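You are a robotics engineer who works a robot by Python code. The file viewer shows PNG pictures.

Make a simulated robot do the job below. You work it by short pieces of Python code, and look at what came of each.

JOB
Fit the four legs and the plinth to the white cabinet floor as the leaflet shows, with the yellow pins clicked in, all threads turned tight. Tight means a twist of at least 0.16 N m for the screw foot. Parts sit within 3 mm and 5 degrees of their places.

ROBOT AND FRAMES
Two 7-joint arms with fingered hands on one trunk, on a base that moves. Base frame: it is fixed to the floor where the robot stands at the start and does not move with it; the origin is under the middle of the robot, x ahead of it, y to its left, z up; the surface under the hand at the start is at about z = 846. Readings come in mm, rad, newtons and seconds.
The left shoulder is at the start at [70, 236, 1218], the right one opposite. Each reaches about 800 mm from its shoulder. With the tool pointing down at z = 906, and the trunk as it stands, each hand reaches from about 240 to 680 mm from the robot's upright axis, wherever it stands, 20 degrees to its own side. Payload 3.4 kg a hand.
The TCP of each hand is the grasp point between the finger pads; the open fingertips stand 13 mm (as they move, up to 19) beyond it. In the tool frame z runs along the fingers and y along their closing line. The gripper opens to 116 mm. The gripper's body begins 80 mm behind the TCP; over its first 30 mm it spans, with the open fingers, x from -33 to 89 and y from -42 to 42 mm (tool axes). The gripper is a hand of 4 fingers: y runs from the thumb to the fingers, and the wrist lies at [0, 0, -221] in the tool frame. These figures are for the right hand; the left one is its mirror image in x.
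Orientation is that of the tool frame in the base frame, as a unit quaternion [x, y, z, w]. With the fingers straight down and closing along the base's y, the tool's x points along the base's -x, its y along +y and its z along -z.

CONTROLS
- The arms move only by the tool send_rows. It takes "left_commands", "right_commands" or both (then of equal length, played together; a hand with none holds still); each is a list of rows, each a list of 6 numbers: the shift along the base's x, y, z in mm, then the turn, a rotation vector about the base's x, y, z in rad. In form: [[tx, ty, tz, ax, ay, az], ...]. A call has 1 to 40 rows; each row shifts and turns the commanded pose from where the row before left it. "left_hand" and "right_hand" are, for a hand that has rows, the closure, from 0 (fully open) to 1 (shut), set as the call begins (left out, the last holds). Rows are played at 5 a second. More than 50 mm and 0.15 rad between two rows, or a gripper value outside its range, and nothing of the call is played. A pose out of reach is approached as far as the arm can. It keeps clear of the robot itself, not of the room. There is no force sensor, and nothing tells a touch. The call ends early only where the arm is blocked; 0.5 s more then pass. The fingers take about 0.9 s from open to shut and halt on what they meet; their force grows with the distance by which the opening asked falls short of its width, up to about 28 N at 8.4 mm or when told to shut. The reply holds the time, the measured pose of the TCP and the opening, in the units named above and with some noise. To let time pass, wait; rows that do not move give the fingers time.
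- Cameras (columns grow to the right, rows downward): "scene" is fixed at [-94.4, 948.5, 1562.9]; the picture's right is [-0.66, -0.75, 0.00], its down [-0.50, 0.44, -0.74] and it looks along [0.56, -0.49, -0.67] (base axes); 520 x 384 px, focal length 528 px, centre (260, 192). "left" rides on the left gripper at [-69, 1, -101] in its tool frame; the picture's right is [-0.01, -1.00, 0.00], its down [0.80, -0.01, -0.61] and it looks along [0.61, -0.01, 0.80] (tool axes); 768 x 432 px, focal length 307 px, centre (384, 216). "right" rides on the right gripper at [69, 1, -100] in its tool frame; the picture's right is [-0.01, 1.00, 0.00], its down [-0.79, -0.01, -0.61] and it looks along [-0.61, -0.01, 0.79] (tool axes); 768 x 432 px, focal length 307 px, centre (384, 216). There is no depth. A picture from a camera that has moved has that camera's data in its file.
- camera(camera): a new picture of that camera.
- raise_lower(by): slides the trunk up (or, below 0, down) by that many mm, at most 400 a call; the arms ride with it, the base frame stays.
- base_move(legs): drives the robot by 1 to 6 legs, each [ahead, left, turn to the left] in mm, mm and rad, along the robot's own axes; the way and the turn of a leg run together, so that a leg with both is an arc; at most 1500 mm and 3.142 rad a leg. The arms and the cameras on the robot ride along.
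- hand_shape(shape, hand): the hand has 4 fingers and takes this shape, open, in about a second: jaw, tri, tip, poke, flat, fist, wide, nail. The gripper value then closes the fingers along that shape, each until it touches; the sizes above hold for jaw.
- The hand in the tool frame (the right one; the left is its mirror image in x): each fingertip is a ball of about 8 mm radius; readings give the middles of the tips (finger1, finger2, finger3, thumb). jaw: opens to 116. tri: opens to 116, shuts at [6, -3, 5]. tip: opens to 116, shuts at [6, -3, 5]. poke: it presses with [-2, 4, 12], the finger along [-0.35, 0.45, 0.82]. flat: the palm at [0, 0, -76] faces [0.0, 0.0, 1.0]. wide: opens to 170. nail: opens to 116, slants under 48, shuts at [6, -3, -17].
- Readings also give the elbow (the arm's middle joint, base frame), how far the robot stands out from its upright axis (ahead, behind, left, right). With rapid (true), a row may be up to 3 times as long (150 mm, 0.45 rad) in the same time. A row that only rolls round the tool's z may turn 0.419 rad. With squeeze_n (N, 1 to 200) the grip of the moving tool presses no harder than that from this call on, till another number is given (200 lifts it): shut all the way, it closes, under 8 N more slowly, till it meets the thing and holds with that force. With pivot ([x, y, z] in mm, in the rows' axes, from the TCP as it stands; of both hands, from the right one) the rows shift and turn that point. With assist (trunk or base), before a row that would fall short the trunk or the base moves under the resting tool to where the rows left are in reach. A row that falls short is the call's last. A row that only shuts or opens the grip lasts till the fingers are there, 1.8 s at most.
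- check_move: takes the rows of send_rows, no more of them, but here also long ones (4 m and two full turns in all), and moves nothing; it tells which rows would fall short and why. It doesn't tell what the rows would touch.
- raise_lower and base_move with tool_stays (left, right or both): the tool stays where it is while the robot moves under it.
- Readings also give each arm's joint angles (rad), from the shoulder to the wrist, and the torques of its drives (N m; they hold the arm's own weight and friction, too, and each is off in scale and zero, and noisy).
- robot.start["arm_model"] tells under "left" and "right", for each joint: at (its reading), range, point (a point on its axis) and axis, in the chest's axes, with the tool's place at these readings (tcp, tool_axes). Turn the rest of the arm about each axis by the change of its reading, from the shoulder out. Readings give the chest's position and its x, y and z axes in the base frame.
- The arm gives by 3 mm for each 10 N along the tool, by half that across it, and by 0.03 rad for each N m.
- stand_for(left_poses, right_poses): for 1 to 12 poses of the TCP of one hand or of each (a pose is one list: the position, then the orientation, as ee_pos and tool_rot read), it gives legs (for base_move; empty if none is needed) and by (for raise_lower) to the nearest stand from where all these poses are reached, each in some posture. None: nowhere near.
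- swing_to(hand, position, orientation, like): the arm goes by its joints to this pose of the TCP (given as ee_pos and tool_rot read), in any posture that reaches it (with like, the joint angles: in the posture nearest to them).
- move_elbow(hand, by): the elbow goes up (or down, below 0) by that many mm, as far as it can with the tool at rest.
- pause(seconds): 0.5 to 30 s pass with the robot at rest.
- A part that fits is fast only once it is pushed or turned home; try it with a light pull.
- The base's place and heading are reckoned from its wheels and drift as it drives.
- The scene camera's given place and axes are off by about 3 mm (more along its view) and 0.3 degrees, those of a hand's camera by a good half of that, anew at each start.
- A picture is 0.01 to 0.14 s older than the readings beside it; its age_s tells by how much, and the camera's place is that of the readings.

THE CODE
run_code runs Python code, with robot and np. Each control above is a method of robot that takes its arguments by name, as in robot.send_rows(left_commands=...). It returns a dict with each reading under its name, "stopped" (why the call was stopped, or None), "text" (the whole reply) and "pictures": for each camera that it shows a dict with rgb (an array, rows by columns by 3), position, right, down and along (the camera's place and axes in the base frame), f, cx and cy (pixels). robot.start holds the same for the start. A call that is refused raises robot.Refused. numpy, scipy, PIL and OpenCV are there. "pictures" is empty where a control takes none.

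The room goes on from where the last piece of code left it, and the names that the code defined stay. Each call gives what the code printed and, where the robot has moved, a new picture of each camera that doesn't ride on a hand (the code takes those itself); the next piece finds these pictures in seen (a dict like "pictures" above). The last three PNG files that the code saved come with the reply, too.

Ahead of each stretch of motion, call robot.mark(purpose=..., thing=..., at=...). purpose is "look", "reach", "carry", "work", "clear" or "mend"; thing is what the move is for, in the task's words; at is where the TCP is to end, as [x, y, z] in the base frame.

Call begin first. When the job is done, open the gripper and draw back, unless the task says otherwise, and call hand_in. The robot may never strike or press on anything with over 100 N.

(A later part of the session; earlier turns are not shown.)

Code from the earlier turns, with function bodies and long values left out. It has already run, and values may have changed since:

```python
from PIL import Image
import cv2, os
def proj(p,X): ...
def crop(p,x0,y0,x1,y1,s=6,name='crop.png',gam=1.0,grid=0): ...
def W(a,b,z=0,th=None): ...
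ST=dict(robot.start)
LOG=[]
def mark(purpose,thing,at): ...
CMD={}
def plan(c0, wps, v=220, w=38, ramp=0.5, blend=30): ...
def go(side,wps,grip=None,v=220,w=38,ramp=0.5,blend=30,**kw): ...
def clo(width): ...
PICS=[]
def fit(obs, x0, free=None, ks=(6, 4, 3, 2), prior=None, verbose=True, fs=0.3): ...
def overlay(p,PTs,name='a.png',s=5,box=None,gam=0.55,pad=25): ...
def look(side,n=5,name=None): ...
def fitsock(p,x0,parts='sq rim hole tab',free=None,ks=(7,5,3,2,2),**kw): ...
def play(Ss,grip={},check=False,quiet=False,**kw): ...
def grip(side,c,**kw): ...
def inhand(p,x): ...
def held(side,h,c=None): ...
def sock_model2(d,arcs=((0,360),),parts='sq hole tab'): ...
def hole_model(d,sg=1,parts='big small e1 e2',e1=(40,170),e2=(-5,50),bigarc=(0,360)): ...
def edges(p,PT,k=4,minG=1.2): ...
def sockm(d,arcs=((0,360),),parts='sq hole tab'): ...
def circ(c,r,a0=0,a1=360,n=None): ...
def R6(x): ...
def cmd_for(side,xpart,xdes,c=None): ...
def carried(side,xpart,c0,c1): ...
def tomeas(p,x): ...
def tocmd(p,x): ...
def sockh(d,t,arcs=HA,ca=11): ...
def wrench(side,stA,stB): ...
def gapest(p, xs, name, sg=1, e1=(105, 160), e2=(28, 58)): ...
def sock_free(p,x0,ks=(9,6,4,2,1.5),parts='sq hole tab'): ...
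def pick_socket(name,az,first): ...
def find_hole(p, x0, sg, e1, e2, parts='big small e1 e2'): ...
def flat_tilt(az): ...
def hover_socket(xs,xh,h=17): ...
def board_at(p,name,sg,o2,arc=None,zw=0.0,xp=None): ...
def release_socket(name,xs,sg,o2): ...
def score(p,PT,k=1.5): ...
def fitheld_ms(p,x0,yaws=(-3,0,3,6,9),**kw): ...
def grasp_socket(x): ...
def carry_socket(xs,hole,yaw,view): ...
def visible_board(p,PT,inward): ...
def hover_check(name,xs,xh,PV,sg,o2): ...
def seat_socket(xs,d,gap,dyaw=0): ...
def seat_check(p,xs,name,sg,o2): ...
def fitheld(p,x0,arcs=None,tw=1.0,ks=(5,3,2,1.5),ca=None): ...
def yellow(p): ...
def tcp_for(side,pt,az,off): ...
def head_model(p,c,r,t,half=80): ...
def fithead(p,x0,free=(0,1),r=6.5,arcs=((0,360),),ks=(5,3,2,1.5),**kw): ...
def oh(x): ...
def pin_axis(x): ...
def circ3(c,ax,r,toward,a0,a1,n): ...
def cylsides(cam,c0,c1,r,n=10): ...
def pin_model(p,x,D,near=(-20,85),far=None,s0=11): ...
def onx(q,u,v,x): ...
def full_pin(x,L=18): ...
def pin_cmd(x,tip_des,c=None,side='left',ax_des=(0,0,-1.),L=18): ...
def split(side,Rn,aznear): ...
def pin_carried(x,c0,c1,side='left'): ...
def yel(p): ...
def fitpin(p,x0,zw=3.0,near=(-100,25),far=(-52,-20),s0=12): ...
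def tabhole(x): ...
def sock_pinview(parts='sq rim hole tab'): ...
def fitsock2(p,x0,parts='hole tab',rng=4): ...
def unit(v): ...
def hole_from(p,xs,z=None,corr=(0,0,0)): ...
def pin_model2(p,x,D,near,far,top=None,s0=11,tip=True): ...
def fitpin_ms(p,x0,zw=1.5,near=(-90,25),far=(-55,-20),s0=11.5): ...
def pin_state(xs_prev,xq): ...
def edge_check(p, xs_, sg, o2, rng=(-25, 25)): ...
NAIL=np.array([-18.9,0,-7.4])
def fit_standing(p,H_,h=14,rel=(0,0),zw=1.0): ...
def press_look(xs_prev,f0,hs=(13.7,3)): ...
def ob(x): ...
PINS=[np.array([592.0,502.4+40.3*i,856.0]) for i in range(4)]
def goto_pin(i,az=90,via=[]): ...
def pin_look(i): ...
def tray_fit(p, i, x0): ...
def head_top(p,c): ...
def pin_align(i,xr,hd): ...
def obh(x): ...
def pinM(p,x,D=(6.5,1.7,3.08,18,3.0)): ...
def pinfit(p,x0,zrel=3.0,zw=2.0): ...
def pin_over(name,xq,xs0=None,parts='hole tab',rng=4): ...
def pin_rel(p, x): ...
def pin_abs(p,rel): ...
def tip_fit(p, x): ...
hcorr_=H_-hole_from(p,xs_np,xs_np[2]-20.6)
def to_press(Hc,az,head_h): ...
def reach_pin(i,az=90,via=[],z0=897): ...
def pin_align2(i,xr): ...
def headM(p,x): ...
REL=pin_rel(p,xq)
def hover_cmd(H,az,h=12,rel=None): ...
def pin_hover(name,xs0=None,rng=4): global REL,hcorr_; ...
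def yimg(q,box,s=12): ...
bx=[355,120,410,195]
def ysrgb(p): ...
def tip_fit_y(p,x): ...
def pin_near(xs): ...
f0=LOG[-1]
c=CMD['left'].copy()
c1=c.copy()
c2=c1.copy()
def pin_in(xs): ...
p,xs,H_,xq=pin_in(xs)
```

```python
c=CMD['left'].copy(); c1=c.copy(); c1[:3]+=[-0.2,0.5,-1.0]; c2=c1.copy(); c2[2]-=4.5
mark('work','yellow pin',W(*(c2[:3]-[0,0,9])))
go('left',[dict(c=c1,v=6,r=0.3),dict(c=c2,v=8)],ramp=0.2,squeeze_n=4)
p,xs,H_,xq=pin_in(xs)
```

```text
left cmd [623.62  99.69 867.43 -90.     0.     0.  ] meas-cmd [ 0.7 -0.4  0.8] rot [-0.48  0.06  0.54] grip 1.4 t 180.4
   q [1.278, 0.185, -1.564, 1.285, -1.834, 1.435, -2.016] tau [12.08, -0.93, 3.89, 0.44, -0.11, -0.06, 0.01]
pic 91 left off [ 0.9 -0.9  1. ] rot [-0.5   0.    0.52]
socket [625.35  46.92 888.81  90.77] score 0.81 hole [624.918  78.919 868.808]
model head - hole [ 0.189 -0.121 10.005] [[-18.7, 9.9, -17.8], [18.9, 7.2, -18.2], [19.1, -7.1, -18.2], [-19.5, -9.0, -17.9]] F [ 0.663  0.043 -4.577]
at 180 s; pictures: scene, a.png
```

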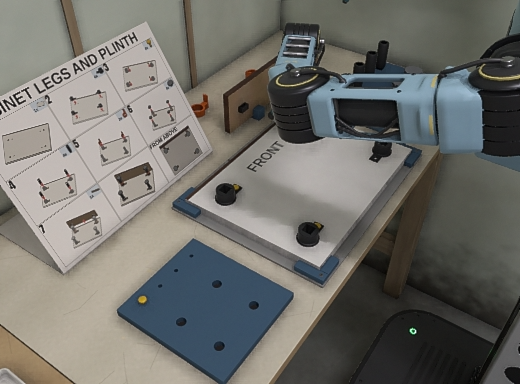

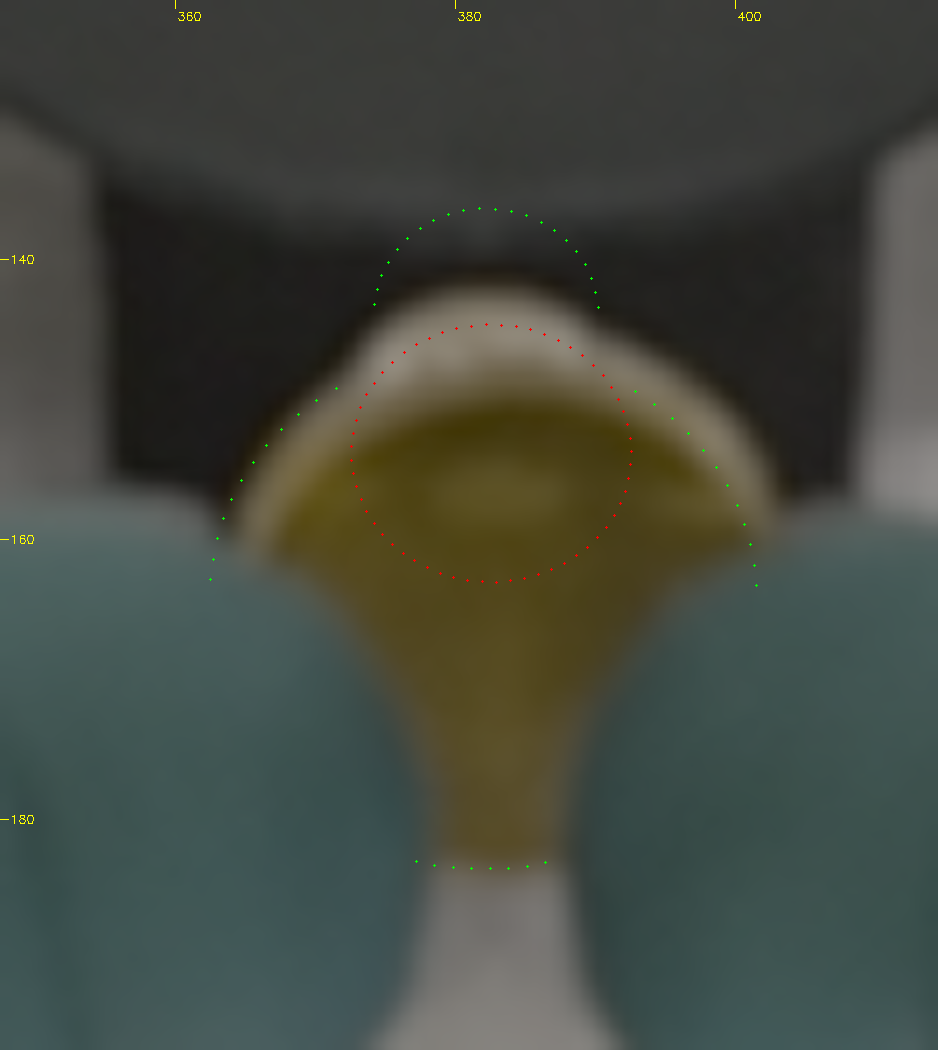

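```python
Hc=np.array([624.7,78.3,869.5])
t=to_press(Hc,-90,10.5)
f0=LOG[-1]
p,xs,H_=press_look(xs+[0,0,1,0],f0,hs=(10.5,))
tips=p['cmd'][:3]+(p['Rt']@p['tips'][[0,3]].T).T; e=tips.mean(0)[:2]-H_[:2]
if np.abs(e).max()<1.6:
    c=CMD['left'].copy(); c[:2]-=0.6*e; c[2]=H_[2]-18.7
    go('left',[c],v=16,ramp=0.25)
    p,xs,H_=press_look(xs-[0,0,8,0],f0,hs=(2.3,))
```

```text
left cmd [624.7  97.5 874.6 -90.    0.    0. ] meas-cmd [ 0.1  0.2 -0.7] rot [-0.25 -0.05  0.38] grip 0.0 t 183.8
   q [1.286, 0.182, -1.56, 1.285, -1.829, 1.447, -2.012] tau [14.28, -0.79, 5.19, 1.05, 0.06, -0.04, 0.02]
F [0. 0. 0.] [[-18.6, 5.5, -17.9], [18.5, 4.9, -17.4], [19.4, -5.8, -16.9], [-18.7, -5.2, -17.7]]
pic 92 left off [ 0.8  0.2 -0.8] rot [-0.33 -0.04  0.42]
socket [625.41  46.02 890.69  90.72] score 0.87 hole [625.013  78.014 870.686]
nail height over tab [12.923 12.717] centre [0.162 0.43 ]
left cmd [624.6   97.24 851.39 -90.     0.     0.  ] meas-cmd [ 0.6 -1.   8.2] rot [-0.93 -0.29  0.54] grip 0.0 t 185.9
   q [1.262, 0.168, -1.573, 1.25, -1.843, 1.408, -2.026] tau [4.84, -2.02, 0.3, 0.51, 0.45, -0.45, -0.05]
F [ -0.836  -3.616 -20.482] [[-18.7, 6.0, -20.1], [18.5, 4.9, -17.4], [18.3, -5.5, -16.4], [-19.0, -4.0, -20.0]]
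pic 93 left off [ 0.8 -0.6  8.1] rot [-1.03 -0.31  0.58]
socket [624.88  46.89 881.45  90.29] score 0.87 hole [624.717  78.885 861.447]
nail height over tab [1.404 1.255] centre [ 1.167 -0.668]
at 186 s; pictures: scene, a.png
```

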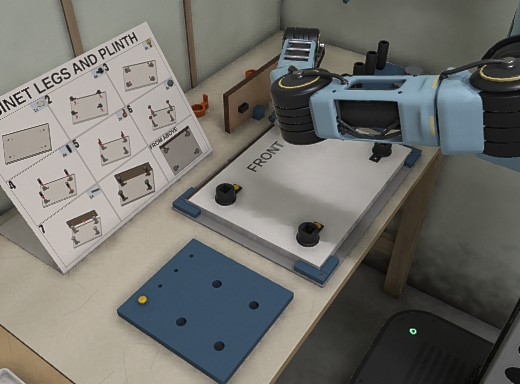

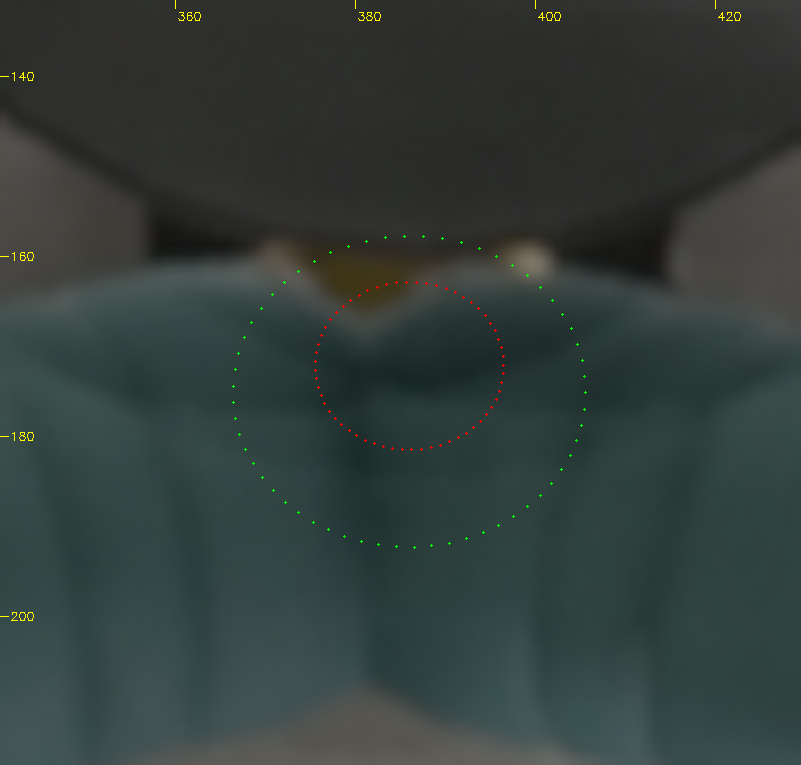

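```python
PINS[3]=np.array([591.9,622.9,855.8])
c=CMD['left']; t=tcp_for('left',PINS[3]+[0,0,12],0,NAIL+[-0.3,0,0])
wps=[dict(c=[c[0],c[1],900,*c[3:]],v=110,r=16),dict(c=[t[0],t[1],900,0,0,0],r=22),dict(c=t,v=90)]
S=plan(c,wps,v=220,w=41); r=play({'left':S},check=True)
if 'every row is in reach' in r['text']:
    mark('reach','yellow pin',W(*(t-[0,0,7])))
    play({'left':S},{'left':clo(20)},squeeze_n=8)
    p=look('left',6); xr,PT=tray_fit(p,3,[516.0,525.3,855.8]); overlay(p,[PT],'b.png',s=2,box=[0,0,768,432])
    p,xr,n,e=pin_align2(3,xr)
```

```text
17 rows: every row is in reach
left fingertips at the last pose, as now bent (base frame): [[422.0, 753.0, 880.0], [386.0, 743.0, 878.0], [388.0, 733.0, 877.0], [425.0, 743.0, 880.0]]
left cmd [572.7 622.9 860.4   0.    0.    0. ] meas-cmd [ 1.4 -1.4  0.2] rot [-0.11  0.01  0.36] grip 19.7 t 190.7
   q [1.147, 1.356, -1.475, 1.377, -1.597, 1.237, -1.543] tau [9.29, 4.49, 5.03, -0.16, 0.03, -0.11, 0.05]
pic 94 left off [ 0.9 -2.   0.7] rot [-0.04  0.    0.31]
fit [515.36 525.41 853.97] n 150 med 0.179 in 0.99 sd [0.03 0.04 0.04]
pic 95 left off [ 0.9 -2.   0.7] rot [-0.04  0.    0.31]
fit [515.36 525.41 853.97] n 150 med 0.178 in 1.0 sd [0.03 0.04 0.04]
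nails 13.83 head - pinch [-0.812  0.159] r 6.471620552530593 hole - pinch [-0.743  0.252]
at 191 s; pictures: scene, b.png, a.png
```

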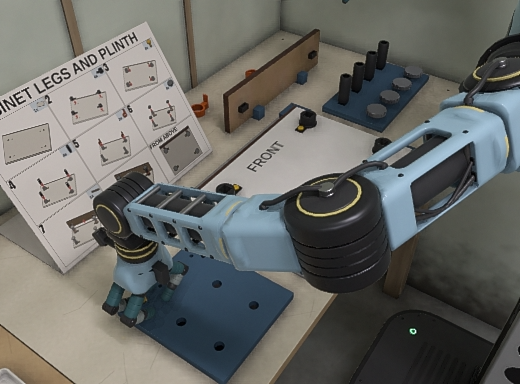

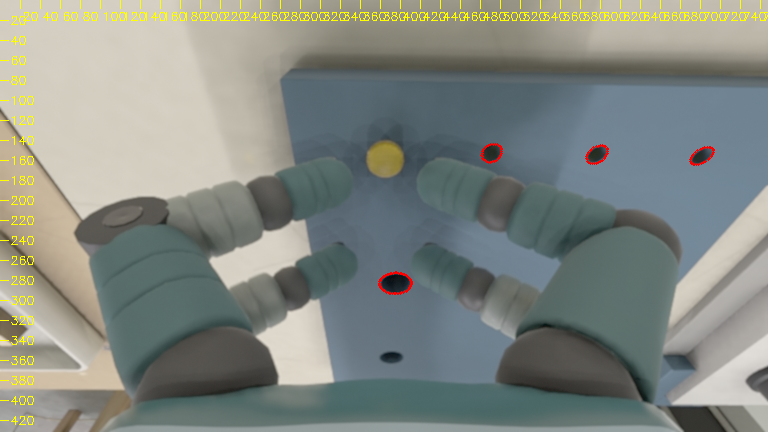

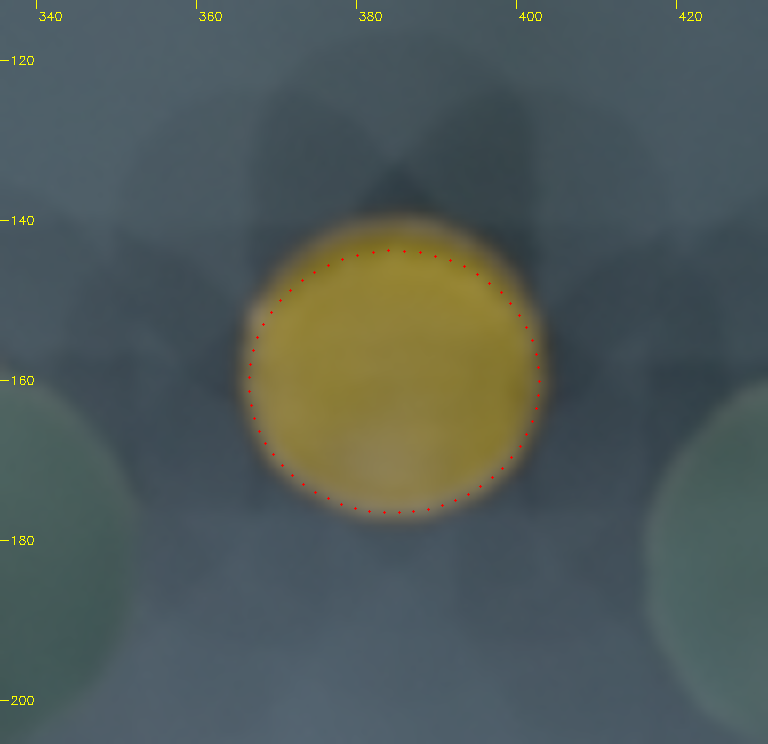

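```python
c=CMD['left'].copy(); c[:3]+=[-0.4,0.15,-9.1]
go('left',[c],v=30,ramp=0.2,quiet=True)
p,xr,n,e=pin_align2(3,xr)
if -1.2<e[0]<0.1 and abs(e[1])<1.2 and 4.0<n<5.4:
    r=grip('left',1.0,squeeze_n=4); print(ST['left_fingertips'])
    c=CMD['left'].copy(); c1=c.copy(); c1[2]+=2; c2=c.copy(); c2[2]+=8
    mark('carry','yellow pin',W(441.5,98,873))
    go('left',[dict(c=c1,v=6,r=0.5),dict(c=c2,v=20)],ramp=0.15,squeeze_n=2.5); print(ST['left_fingertips'])
    p=look('left',6); crop(p,340,115,430,245,s=10,name='b.png',gam=0.5); xr,PT=tray_fit(p,3,xr); print(xr,p['cmd'][2]+7.4-xr[2])
```

```text
pic 96 left off [ 1.  -1.7  0.4] rot [-0.07 -0.    0.28]
fit [515.18 525.36 855.11] n 141 med 0.166 in 0.99 sd [0.03 0.03 0.03]
nails 3.59 head - pinch [-0.715 -0.036] r 6.369752488520981 hole - pinch [-0.519  0.056]
at 192 s; pictures: scene, a.png
```

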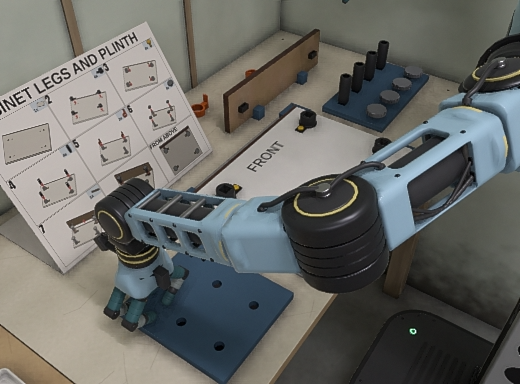

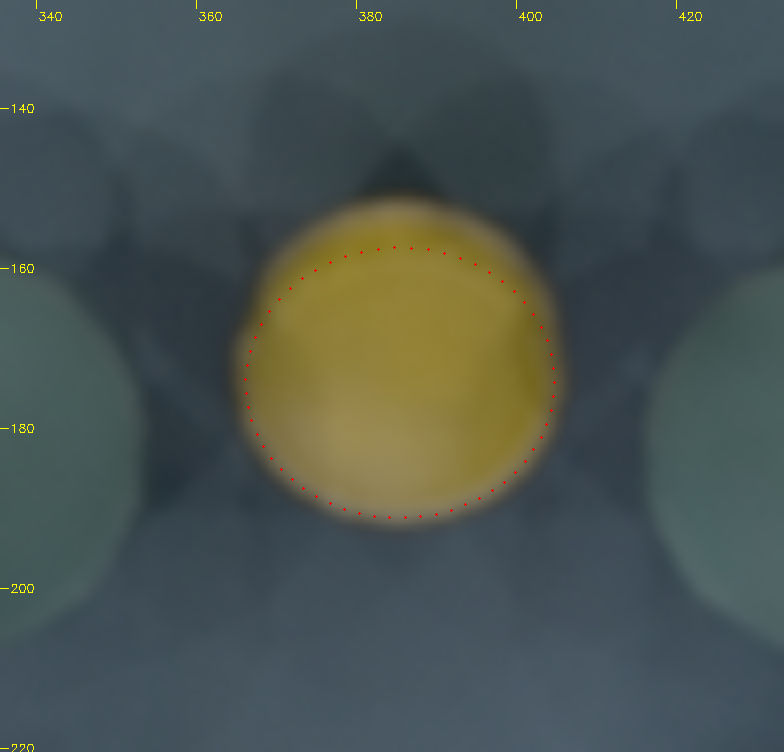

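```python
c=CMD['left'].copy(); c[2]+=1.0
S=np.array([CMD['left'],c]+[c]*6)
play({'left':S},{'left':1.0},squeeze_n=4); print(ST['left_fingertips'])
c=CMD['left'].copy(); c1=c.copy(); c1[2]+=2; c2=c.copy(); c2[2]+=8
mark('carry','yellow pin',W(441.5,98,873))
go('left',[dict(c=c1,v=6,r=0.5),dict(c=c2,v=20)],ramp=0.15,squeeze_n=2.5); print(ST['left_fingertips'])
p=look('left',6); crop(p,340,115,430,245,s=10,name='b.png',gam=0.5); xr,PT=tray_fit(p,3,xr); print(xr,p['cmd'][2]+7.4-xr[2])
```

```text
left cmd [572.3  623.05 852.3    0.     0.     0.  ] meas-cmd [ 0.1 -1.9  1.1] rot [-0.01 -0.11  0.36] grip 1.4 t 193.4
   q [1.129, 1.344, -1.48, 1.361, -1.597, 1.215, -1.545] tau [7.95, 4.18, 4.41, 0.1, 0.11, 0.1, 0.02]
[[-19.4, 9.1, -16.9], [19.2, 6.5, -17.5], [19.4, -6.6, -18.3], [-18.6, -9.2, -17.7]]
left cmd [572.3  623.05 860.3    0.     0.     0.  ] meas-cmd [ 1.2  0.5 -0.5] rot [-0.11  0.01  0.36] grip 1.4 t 194.8
   q [1.14, 1.353, -1.473, 1.37, -1.597, 1.234, -1.546] tau [9.13, 4.02, 5.27, -0.45, -0.03, -0.03, 0.03]
[[-18.9, 10.0, -17.8], [19.2, 6.5, -17.5], [19.4, -6.6, -18.3], [-18.9, -8.4, -16.7]]
pic 97 left off [ 1.3 -0.8 -0.9] rot [-0.09 -0.    0.28]
fit [515.09 524.8  856.03] n 113 med 0.196 in 0.96 sd [0.04 0.06 0.07]
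[515.094 524.805 856.027] 11.673291358236952
at 195 s; pictures: scene, b.png
```

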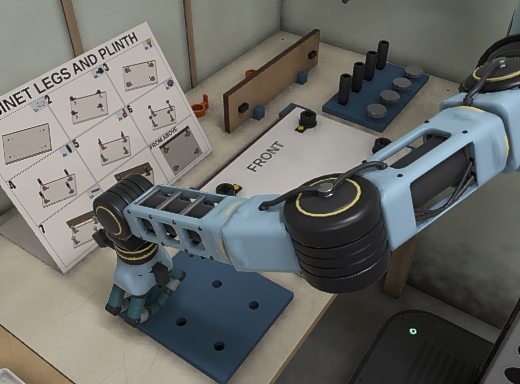

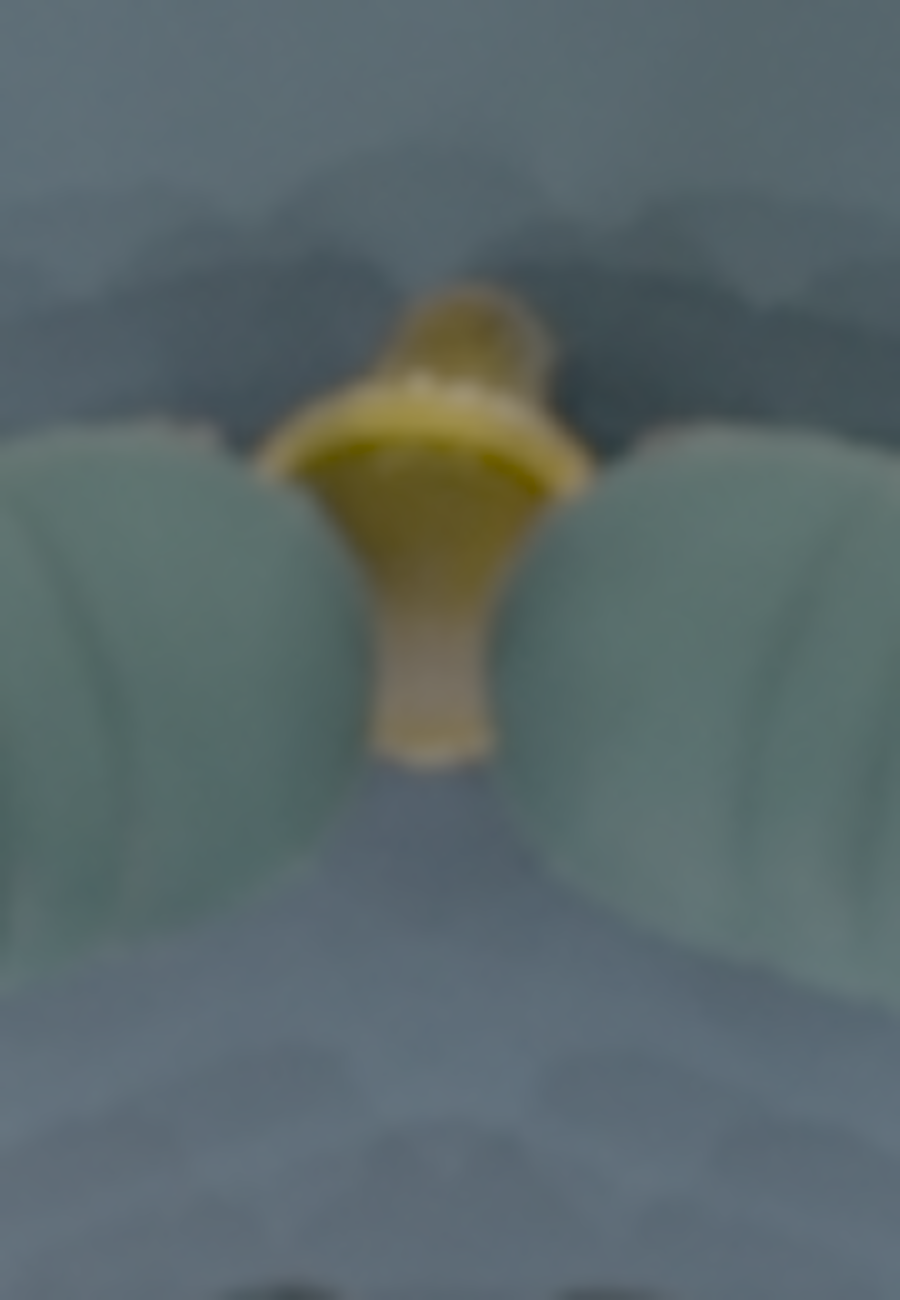

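```python
pn=p['cmd'][:3]+p['Rt']@NAIL
xq=fit(lambda x:[(p,headM(p,x))],np.r_[pn+[-0.5,0.7,3.2],0,0],free=[0,1],ks=(5,3,2,1.5)); print(xq[:3]-pn,'hole',xr+[75.8,-23.05+120.9,0])
REL=pin_rel(p,xq); print(REL)
HBR=np.array([440.6,77.5,870.0])
cT=hover_cmd(HBR,-90); print(cT)
c0=CMD['left'].copy()
wps=[dict(c=[c0[0],c0[1],c0[2]+8],v=30,r=3),dict(c=[c0[0],c0[1]-8,914,0,0,0],v=110,r=25),dict(c=[cT[0],cT[1]+4,914,-90,0,0],r=18),dict(c=cT,v=70)]
S=plan(c0,wps,v=200,w=41); r=play({'left':S},check=True)
if 'every row is in reach' in r['text']:
    mark('carry','yellow pin',W(*(cT[:3]-[0,0,17])))
    play({'left':S},squeeze_n=2)
    p,xs,H_,xq,tip=pin_hover('BR')
```

```text
fit [590.81 624.49 870.9    0.     0.  ] n 26 med 0.095 in 0.85 sd [0.02 0.02]
[-0.387  1.332  3.2  ] hole [590.894 622.655 856.027]
(array([-18.52 ,   1.329, -10.602]), array([0.   , 0.002, 1.   ]))
[439.241  96.019 889.398 -90.      0.      0.   ]
19 rows: every row is in reach
left fingertips at the last pose, as now bent (base frame): [[418.0, 183.0, 907.0], [406.0, 219.0, 907.0], [392.0, 216.0, 907.0], [400.0, 178.0, 906.0]]
left cmd [439.24  96.02 889.4  -90.     0.     0.  ] meas-cmd [1.  1.3 0. ] rot [-0.09 -0.07  0.22] grip 0.4 t 199.9
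   q [1.196, 0.342, -1.609, 2.04, -1.965, 1.583, -1.433] tau [10.21, -0.9, 4.88, 1.89, 0.0, -0.07, 0.02]
pic 98 left off [1.3 1.  0.3] rot [-0.17 -0.13  0.2 ]
socket [440.39  45.95 890.46  89.48] score 0.77 hole [440.686  77.953 870.46 ]
socket [440.4   45.94 890.55  89.35] score 0.89 hole [440.759  77.939 870.548]
hcorr [-0.074  0.014 -0.088]
head shift (yellow) [-0.086 -0.622]
tip vs model [-0.747 -0.124  0.   ] tip-hole [-0.752 -0.85  12.197] [[-18.8, 10.2, -16.8], [19.2, 6.5, -17.5], [19.4, -6.6, -18.3], [-18.8, -8.3, -17.4]]
at 200 s; pictures: scene, a.png
```

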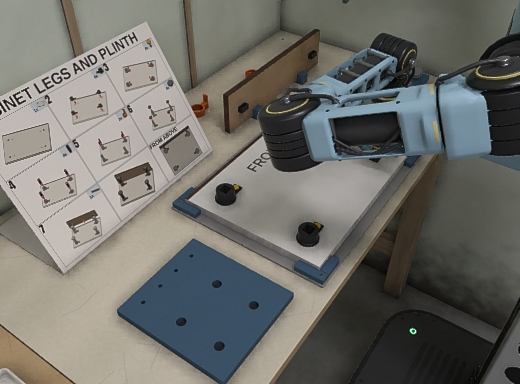

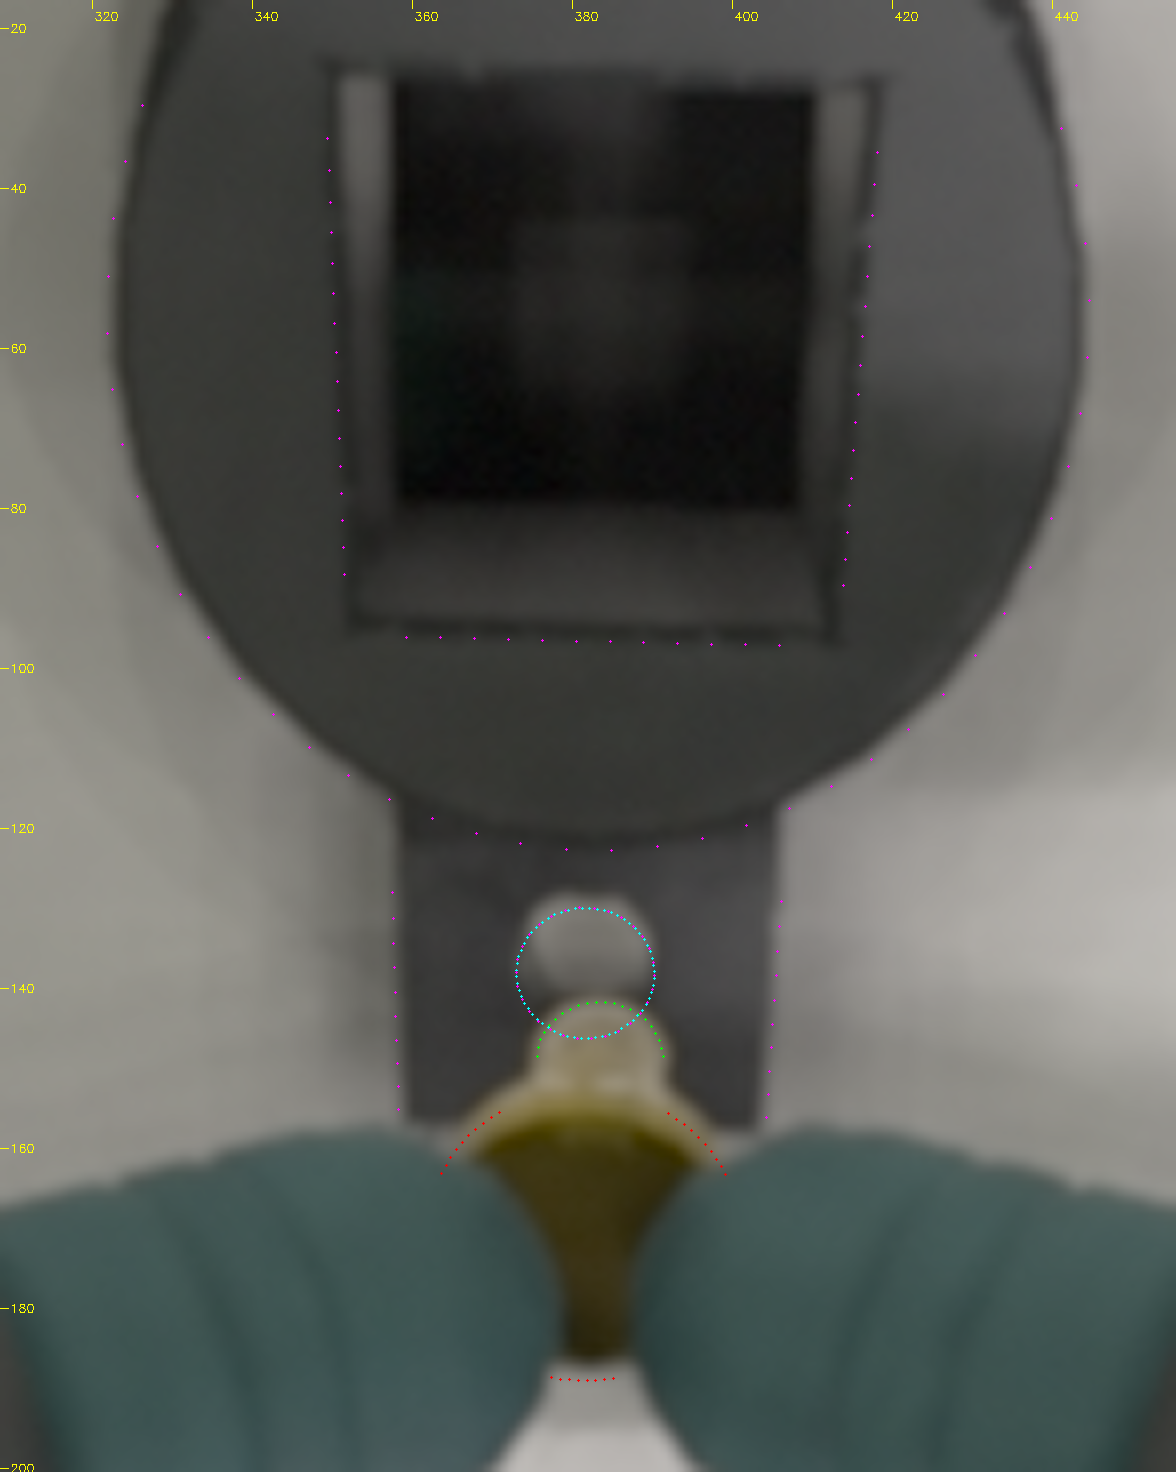

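```python
hcorr_=hcorr_+[0,-0.35,0]
c=CMD['left'].copy(); c[:3]+=H_+[0,-0.35,1.6]-tip
go('left',[c],v=25,ramp=0.25)
p,xs,H_,xq,tip=pin_near(xs)
```

```text
left cmd [439.99  96.52 878.8  -90.     0.     0.  ] meas-cmd [ 0.7 -1.3 -0.3] rot [-0.07  0.09  0.22] grip 0.4 t 201.1
   q [1.182, 0.337, -1.628, 2.019, -1.986, 1.562, -1.442] tau [9.98, -1.39, 4.86, 1.67, -0.03, -0.1, -0.01]
pic 99 left off [ 0.9 -1.9 -0.4] rot [-0.13 -0.03  0.2 ]
socket [440.28  47.37 890.68  89.56] score 0.9 hole [440.531  79.367 870.683]
tip vs model [-0.6   -0.411  0.   ] tip-hole [ 0.367 -1.697  1.361] [[-18.8, 10.2, -16.8], [19.2, 6.5, -17.5], [19.4, -6.6, -18.3], [-18.8, -8.3, -17.4]]
at 201 s; pictures: scene, a.png
```

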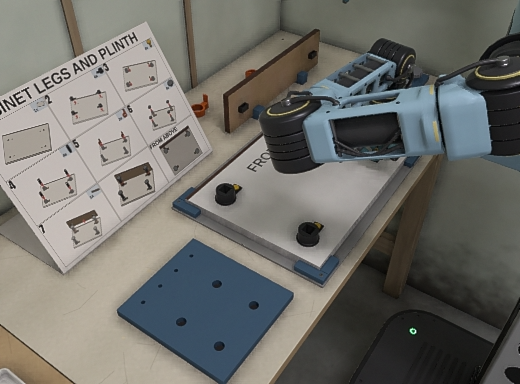

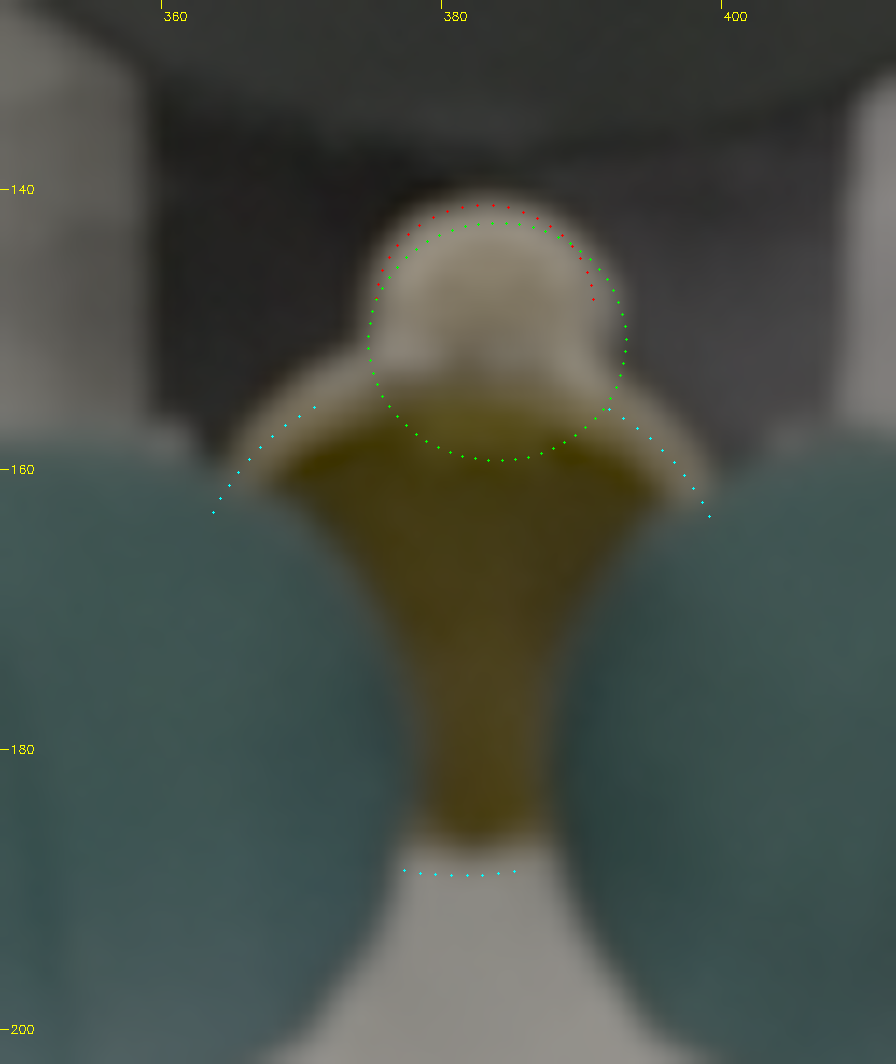

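```python
c=CMD['left'].copy(); c[:3]+=[-0.3,1.2,-0.3]
go('left',[c],v=10,ramp=0.2)
p,xs,H_,xq,tip=pin_near(xs); e=tip-H_
Image.open('a.png').save('b.png')
if np.abs(e[:2]).max()<0.75:
    f0=LOG[-1]
    c=CMD['left'].copy(); c1=c.copy(); c1[:3]+=[-0.7*e[0],-0.7*e[1],-0.5]; c2=c1.copy(); c2[2]-=e[2]+3.2
    go('left',[dict(c=c1,v=4,r=0.2),dict(c=c2,v=8)],ramp=0.2)
    p,xs,H_,xq=pin_in(xs)
```

```text
left cmd [439.69  97.72 878.5  -90.     0.     0.  ] meas-cmd [ 1.2 -1.8 -0.9] rot [-0.09 -0.07  0.22] grip 0.4 t 201.7
   q [1.182, 0.34, -1.63, 2.021, -1.988, 1.56, -1.442] tau [9.95, -0.52, 4.92, 2.08, -0.01, -0.08, 0.02]
pic 100 left off [ 1.4 -1.8 -0.8] rot [-0.13 -0.09  0.17]
socket [440.01  47.81 890.81  89.98] score 0.87 hole [440.024  79.813 870.811]
tip vs model [-0.648 -0.188  0.   ] tip-hole [ 0.525 -0.718  0.937] [[-18.8, 10.2, -16.8], [19.2, 6.5, -17.5], [19.4, -6.6, -18.3], [-18.8, -8.3, -17.4]]
left cmd [439.33  98.22 873.86 -90.     0.     0.  ] meas-cmd [ 0.1 -0.2  0.3] rot [-0.09 -0.07  0.22] grip 0.4 t 202.8
   q [1.176, 0.344, -1.637, 2.021, -1.997, 1.555, -1.442] tau [9.81, -1.24, 4.75, 1.8, -0.03, -0.1, 0.02]
pic 101 left off [ 0.9 -0.2 -0.5] rot [-0.12 -0.09  0.21]
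socket [440.1   47.33 889.56  89.95] score 0.89 hole [440.122  79.333 869.558]
model head - hole [ 0.658  0.488 15.551] [[-18.8, 10.2, -16.8], [19.2, 6.5, -17.5], [19.4, -6.6, -18.3], [-18.8, -8.3, -17.4]] F [ 0.004 -0.489 -0.706]
at 203 s; pictures: scene, b.png, a.png
```

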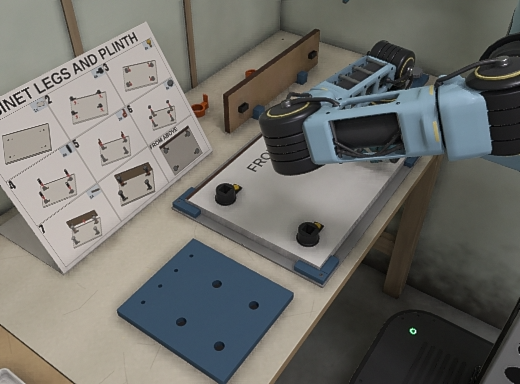

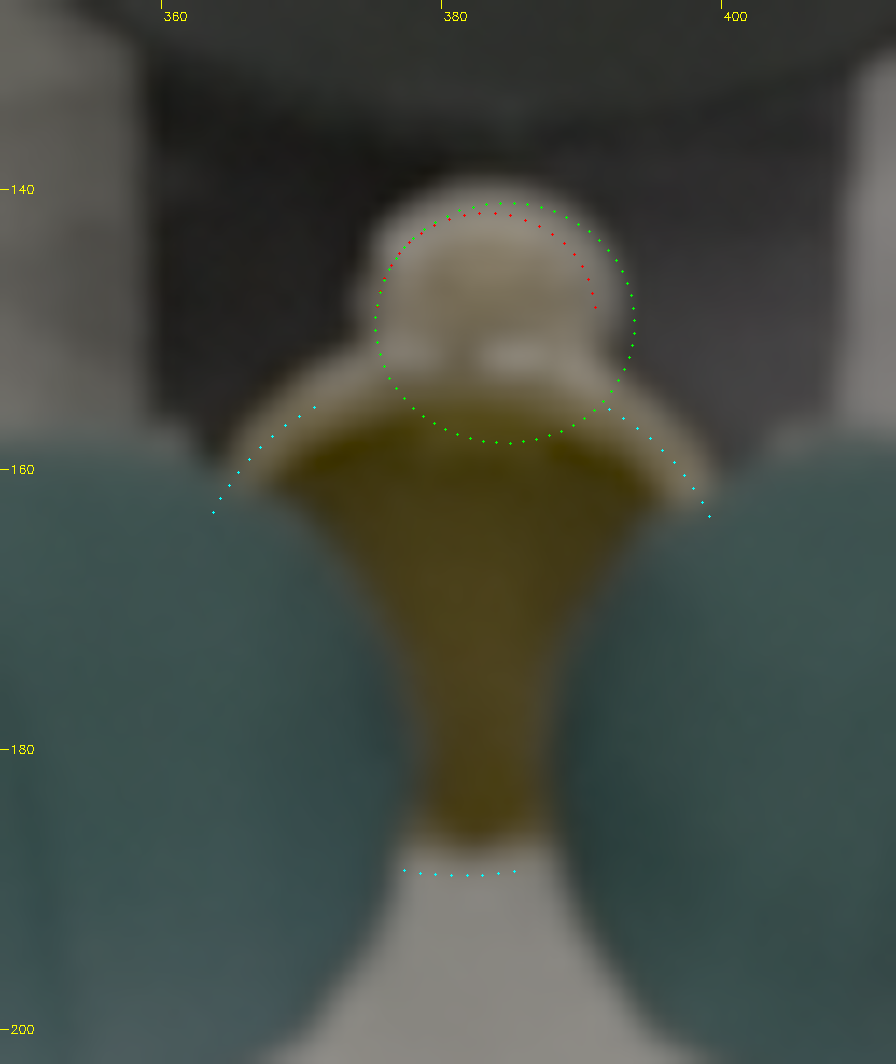

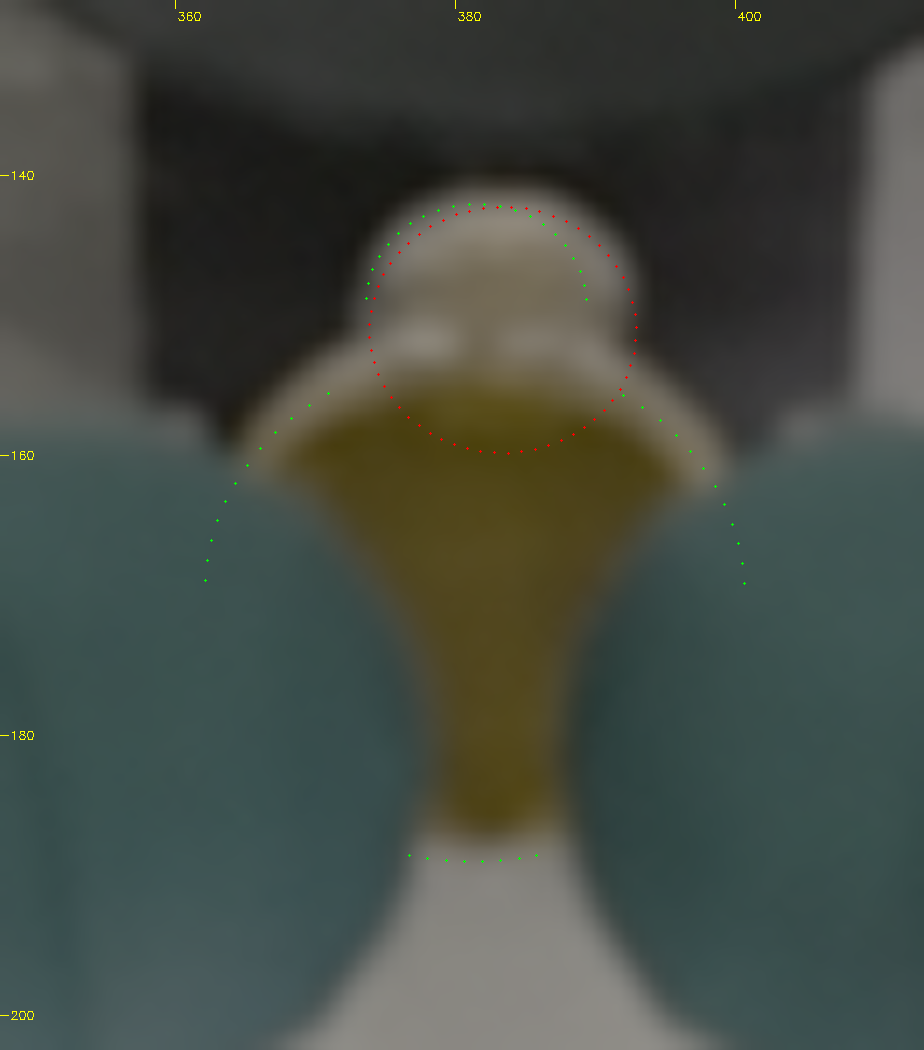

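```python
c=CMD['left'].copy(); c1=c.copy(); c1[:3]+=[-0.35,-0.1,-1.5]; c2=c1.copy(); c2[2]-=5.3
mark('work','yellow pin',W(*(c2[:3]-[0,0,9])))
go('left',[dict(c=c1,v=6,r=0.3),dict(c=c2,v=8)],ramp=0.2,squeeze_n=4)
p,xs,H_,xq=pin_in(xs)
```

```text
left cmd [438.98  98.12 867.06 -90.     0.     0.  ] meas-cmd [ 1.6 -1.3  0.5] rot [-0.32  0.04  0.06] grip 0.9 t 204.1
   q [1.168, 0.342, -1.649, 2.011, -2.011, 1.538, -1.449] tau [9.15, -0.82, 3.9, 0.86, -0.24, -0.02, 0.02]
pic 102 left off [ 1.5 -1.3  0.5] rot [-0.32 -0.06  0.08]
socket [440.06  48.   889.43  89.81] score 0.88 hole [440.166  80.004 869.432]
model head - hole [ 0.229 -0.268  8.937] [[-18.4, 10.4, -18.2], [19.2, 6.5, -17.5], [18.9, -5.6, -17.4], [-18.8, -9.2, -17.1]] F [ 1.02  -0.427 -4.655]
at 204 s; pictures: scene, a.png
```

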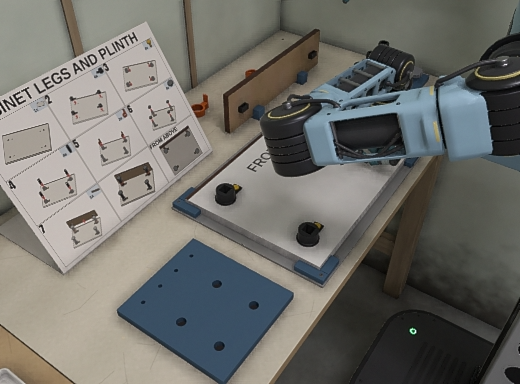

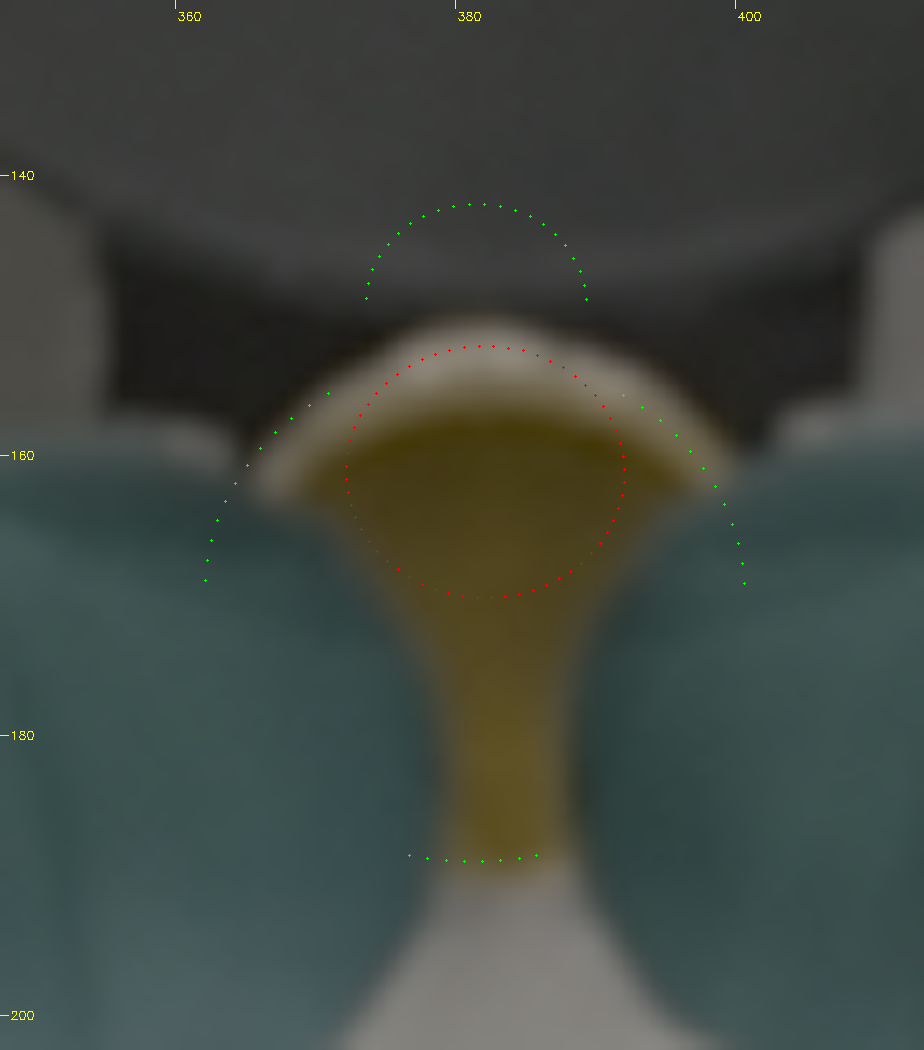

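```python
Hc=np.array([440.0,79.3,869.7])
t=to_press(Hc,-90,9.5)
f0=LOG[-1]
p,xs,H_=press_look(xs+[0,0,1,0],f0,hs=(9.5,))
tips=p['cmd'][:3]+(p['Rt']@p['tips'][[0,3]].T).T; e=tips.mean(0)[:2]-H_[:2]
if np.abs(e).max()<1.8:
    c=CMD['left'].copy(); c[:2]+=-0.7*e+[-0.4,0.6]; c[2]=H_[2]-18.9
    go('left',[c],v=16,ramp=0.25)
    p,xs,H_=press_look(xs-[0,0,8,0],f0,hs=(2.3,))
```

```text
left cmd [440.   98.5 873.8 -90.    0.    0. ] meas-cmd [-0.8 -0.4 -1.8] rot [-0.02 -0.16  0.22] grip 0.0 t 207.4
   q [1.176, 0.346, -1.641, 2.019, -1.998, 1.55, -1.443] tau [10.34, -0.95, 5.01, 1.9, 0.05, -0.04, 0.02]
F [0. 0. 0.] [[-19.3, 6.2, -18.3], [19.6, 5.0, -18.0], [19.4, -4.7, -18.0], [-18.9, -4.7, -18.2]]
pic 103 left off [-0.3 -0.7 -1.2] rot [-0.09 -0.08  0.17]
socket [440.65  47.07 890.98  89.89] score 0.89 hole [440.713  79.069 870.975]
nail height over tab [12.164 12.049] centre [ 0.263 -0.153]
left cmd [439.42  99.21 851.48 -90.     0.     0.  ] meas-cmd [ 1.3 -0.2  6.8] rot [-0.84 -0.22  0.06] grip 0.0 t 209.5
   q [1.155, 0.353, -1.663, 2.0, -2.032, 1.51, -1.459] tau [4.79, 0.55, -0.55, -0.88, -0.07, -0.28, -0.02]
F [  0.398  -1.692 -21.957] [[-18.4, 6.1, -20.7], [19.6, 5.0, -18.0], [19.4, -4.7, -18.0], [-18.2, -5.0, -21.7]]
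pic 104 left off [ 1.6 -0.4  6.9] rot [-0.85 -0.26  0.09]
socket [439.83  47.52 882.05  89.16] score 0.93 hole [440.304  79.514 862.055]
nail height over tab [1.419 2.366] centre [-0.215  1.166]
at 209 s; pictures: scene, a.png
```

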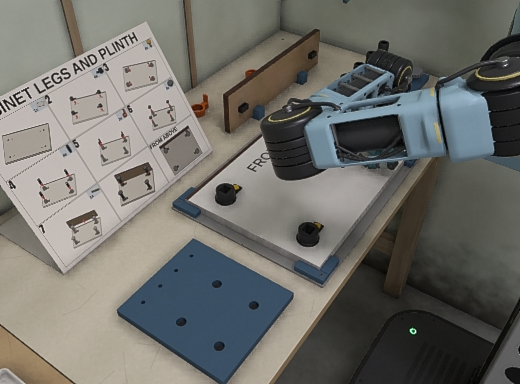

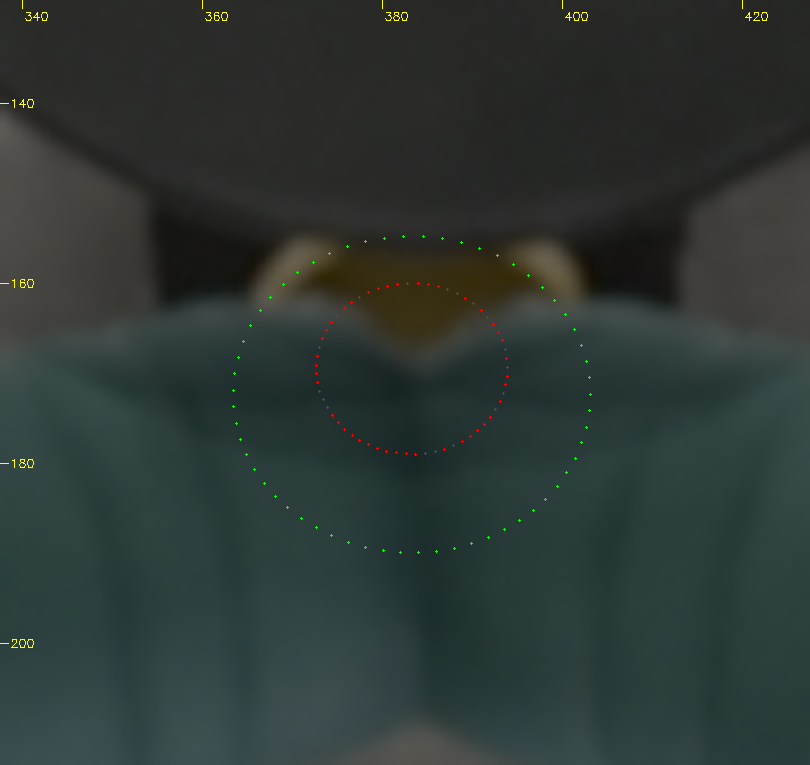

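```python
pr=look('right',6); crop(pr,0,0,768,432,s=2,name='a.png',gam=0.7,grid=50)
print(ST['stands out'],ST['trunk travel left (down, up)'],ST['chest position'],ST['right_elbow'],ST['right_joint angles'])
for j in robot.start['arm_model']['right']['joints'] if 'joints' in robot.start['arm_model']['right'] else [robot.start['arm_model']['right']]: print(j)
```

```text
pic 105 right off [-2.5 -4.5  1.2] rot [ 0.19 -0.26 -0.23]
[556.0, 263.0, 358.0, 469.0] [-725.0, 215.0] [104.5, 132.8, 1216.7] [480.3, -193.4, 1262.8] [1.782, 0.749, -1.471, 1.55, 1.723, -1.808, -0.744]
{'at': [1.71601, -0.02827, -1.1479, 1.20742, 1.5612, -2.01149, -0.30613], 'range': [[-1.15192, 2.96706], [-0.40143, 2.56563], [-2.56563, 2.56563], [0.03491, 2.51327], [-2.86234, 2.86234], [-2.00713, 2.00713], [-3.00197, 3.00197]], 'point': [[67.3, -171.4, -0.1], [67.3, -238.3, -0.2], [148.4, -236.0, 11.9], [335.3, -204.5, 51.6], [389.0, -129.4, 93.1], [444.9, 48.4, 181.8], [445.1, 48.5, 126.8]], 'axis': [[0.0, -1.0, -0.0018], [0.147, 0.0018, -0.9891], [0.9887, 0.028, 0.1469], [-0.1225, -0.4119, 0.903], [0.2712, 0.8613, 0.4297], [0.9535, -0.3014, 0.0025], [0.0034, 0.0025, -1.0]], 'slides': [False, False, False, False, False, False, False], 'tcp': [445.7, 48.9, -39.6], 'tool_axes': [[-1.0, 0.0001, -0.0034], [0.0001, 1.0, 0.0025], [0.0034, 0.0025, -1.0]]}
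at 209 s; pictures: a.png
```

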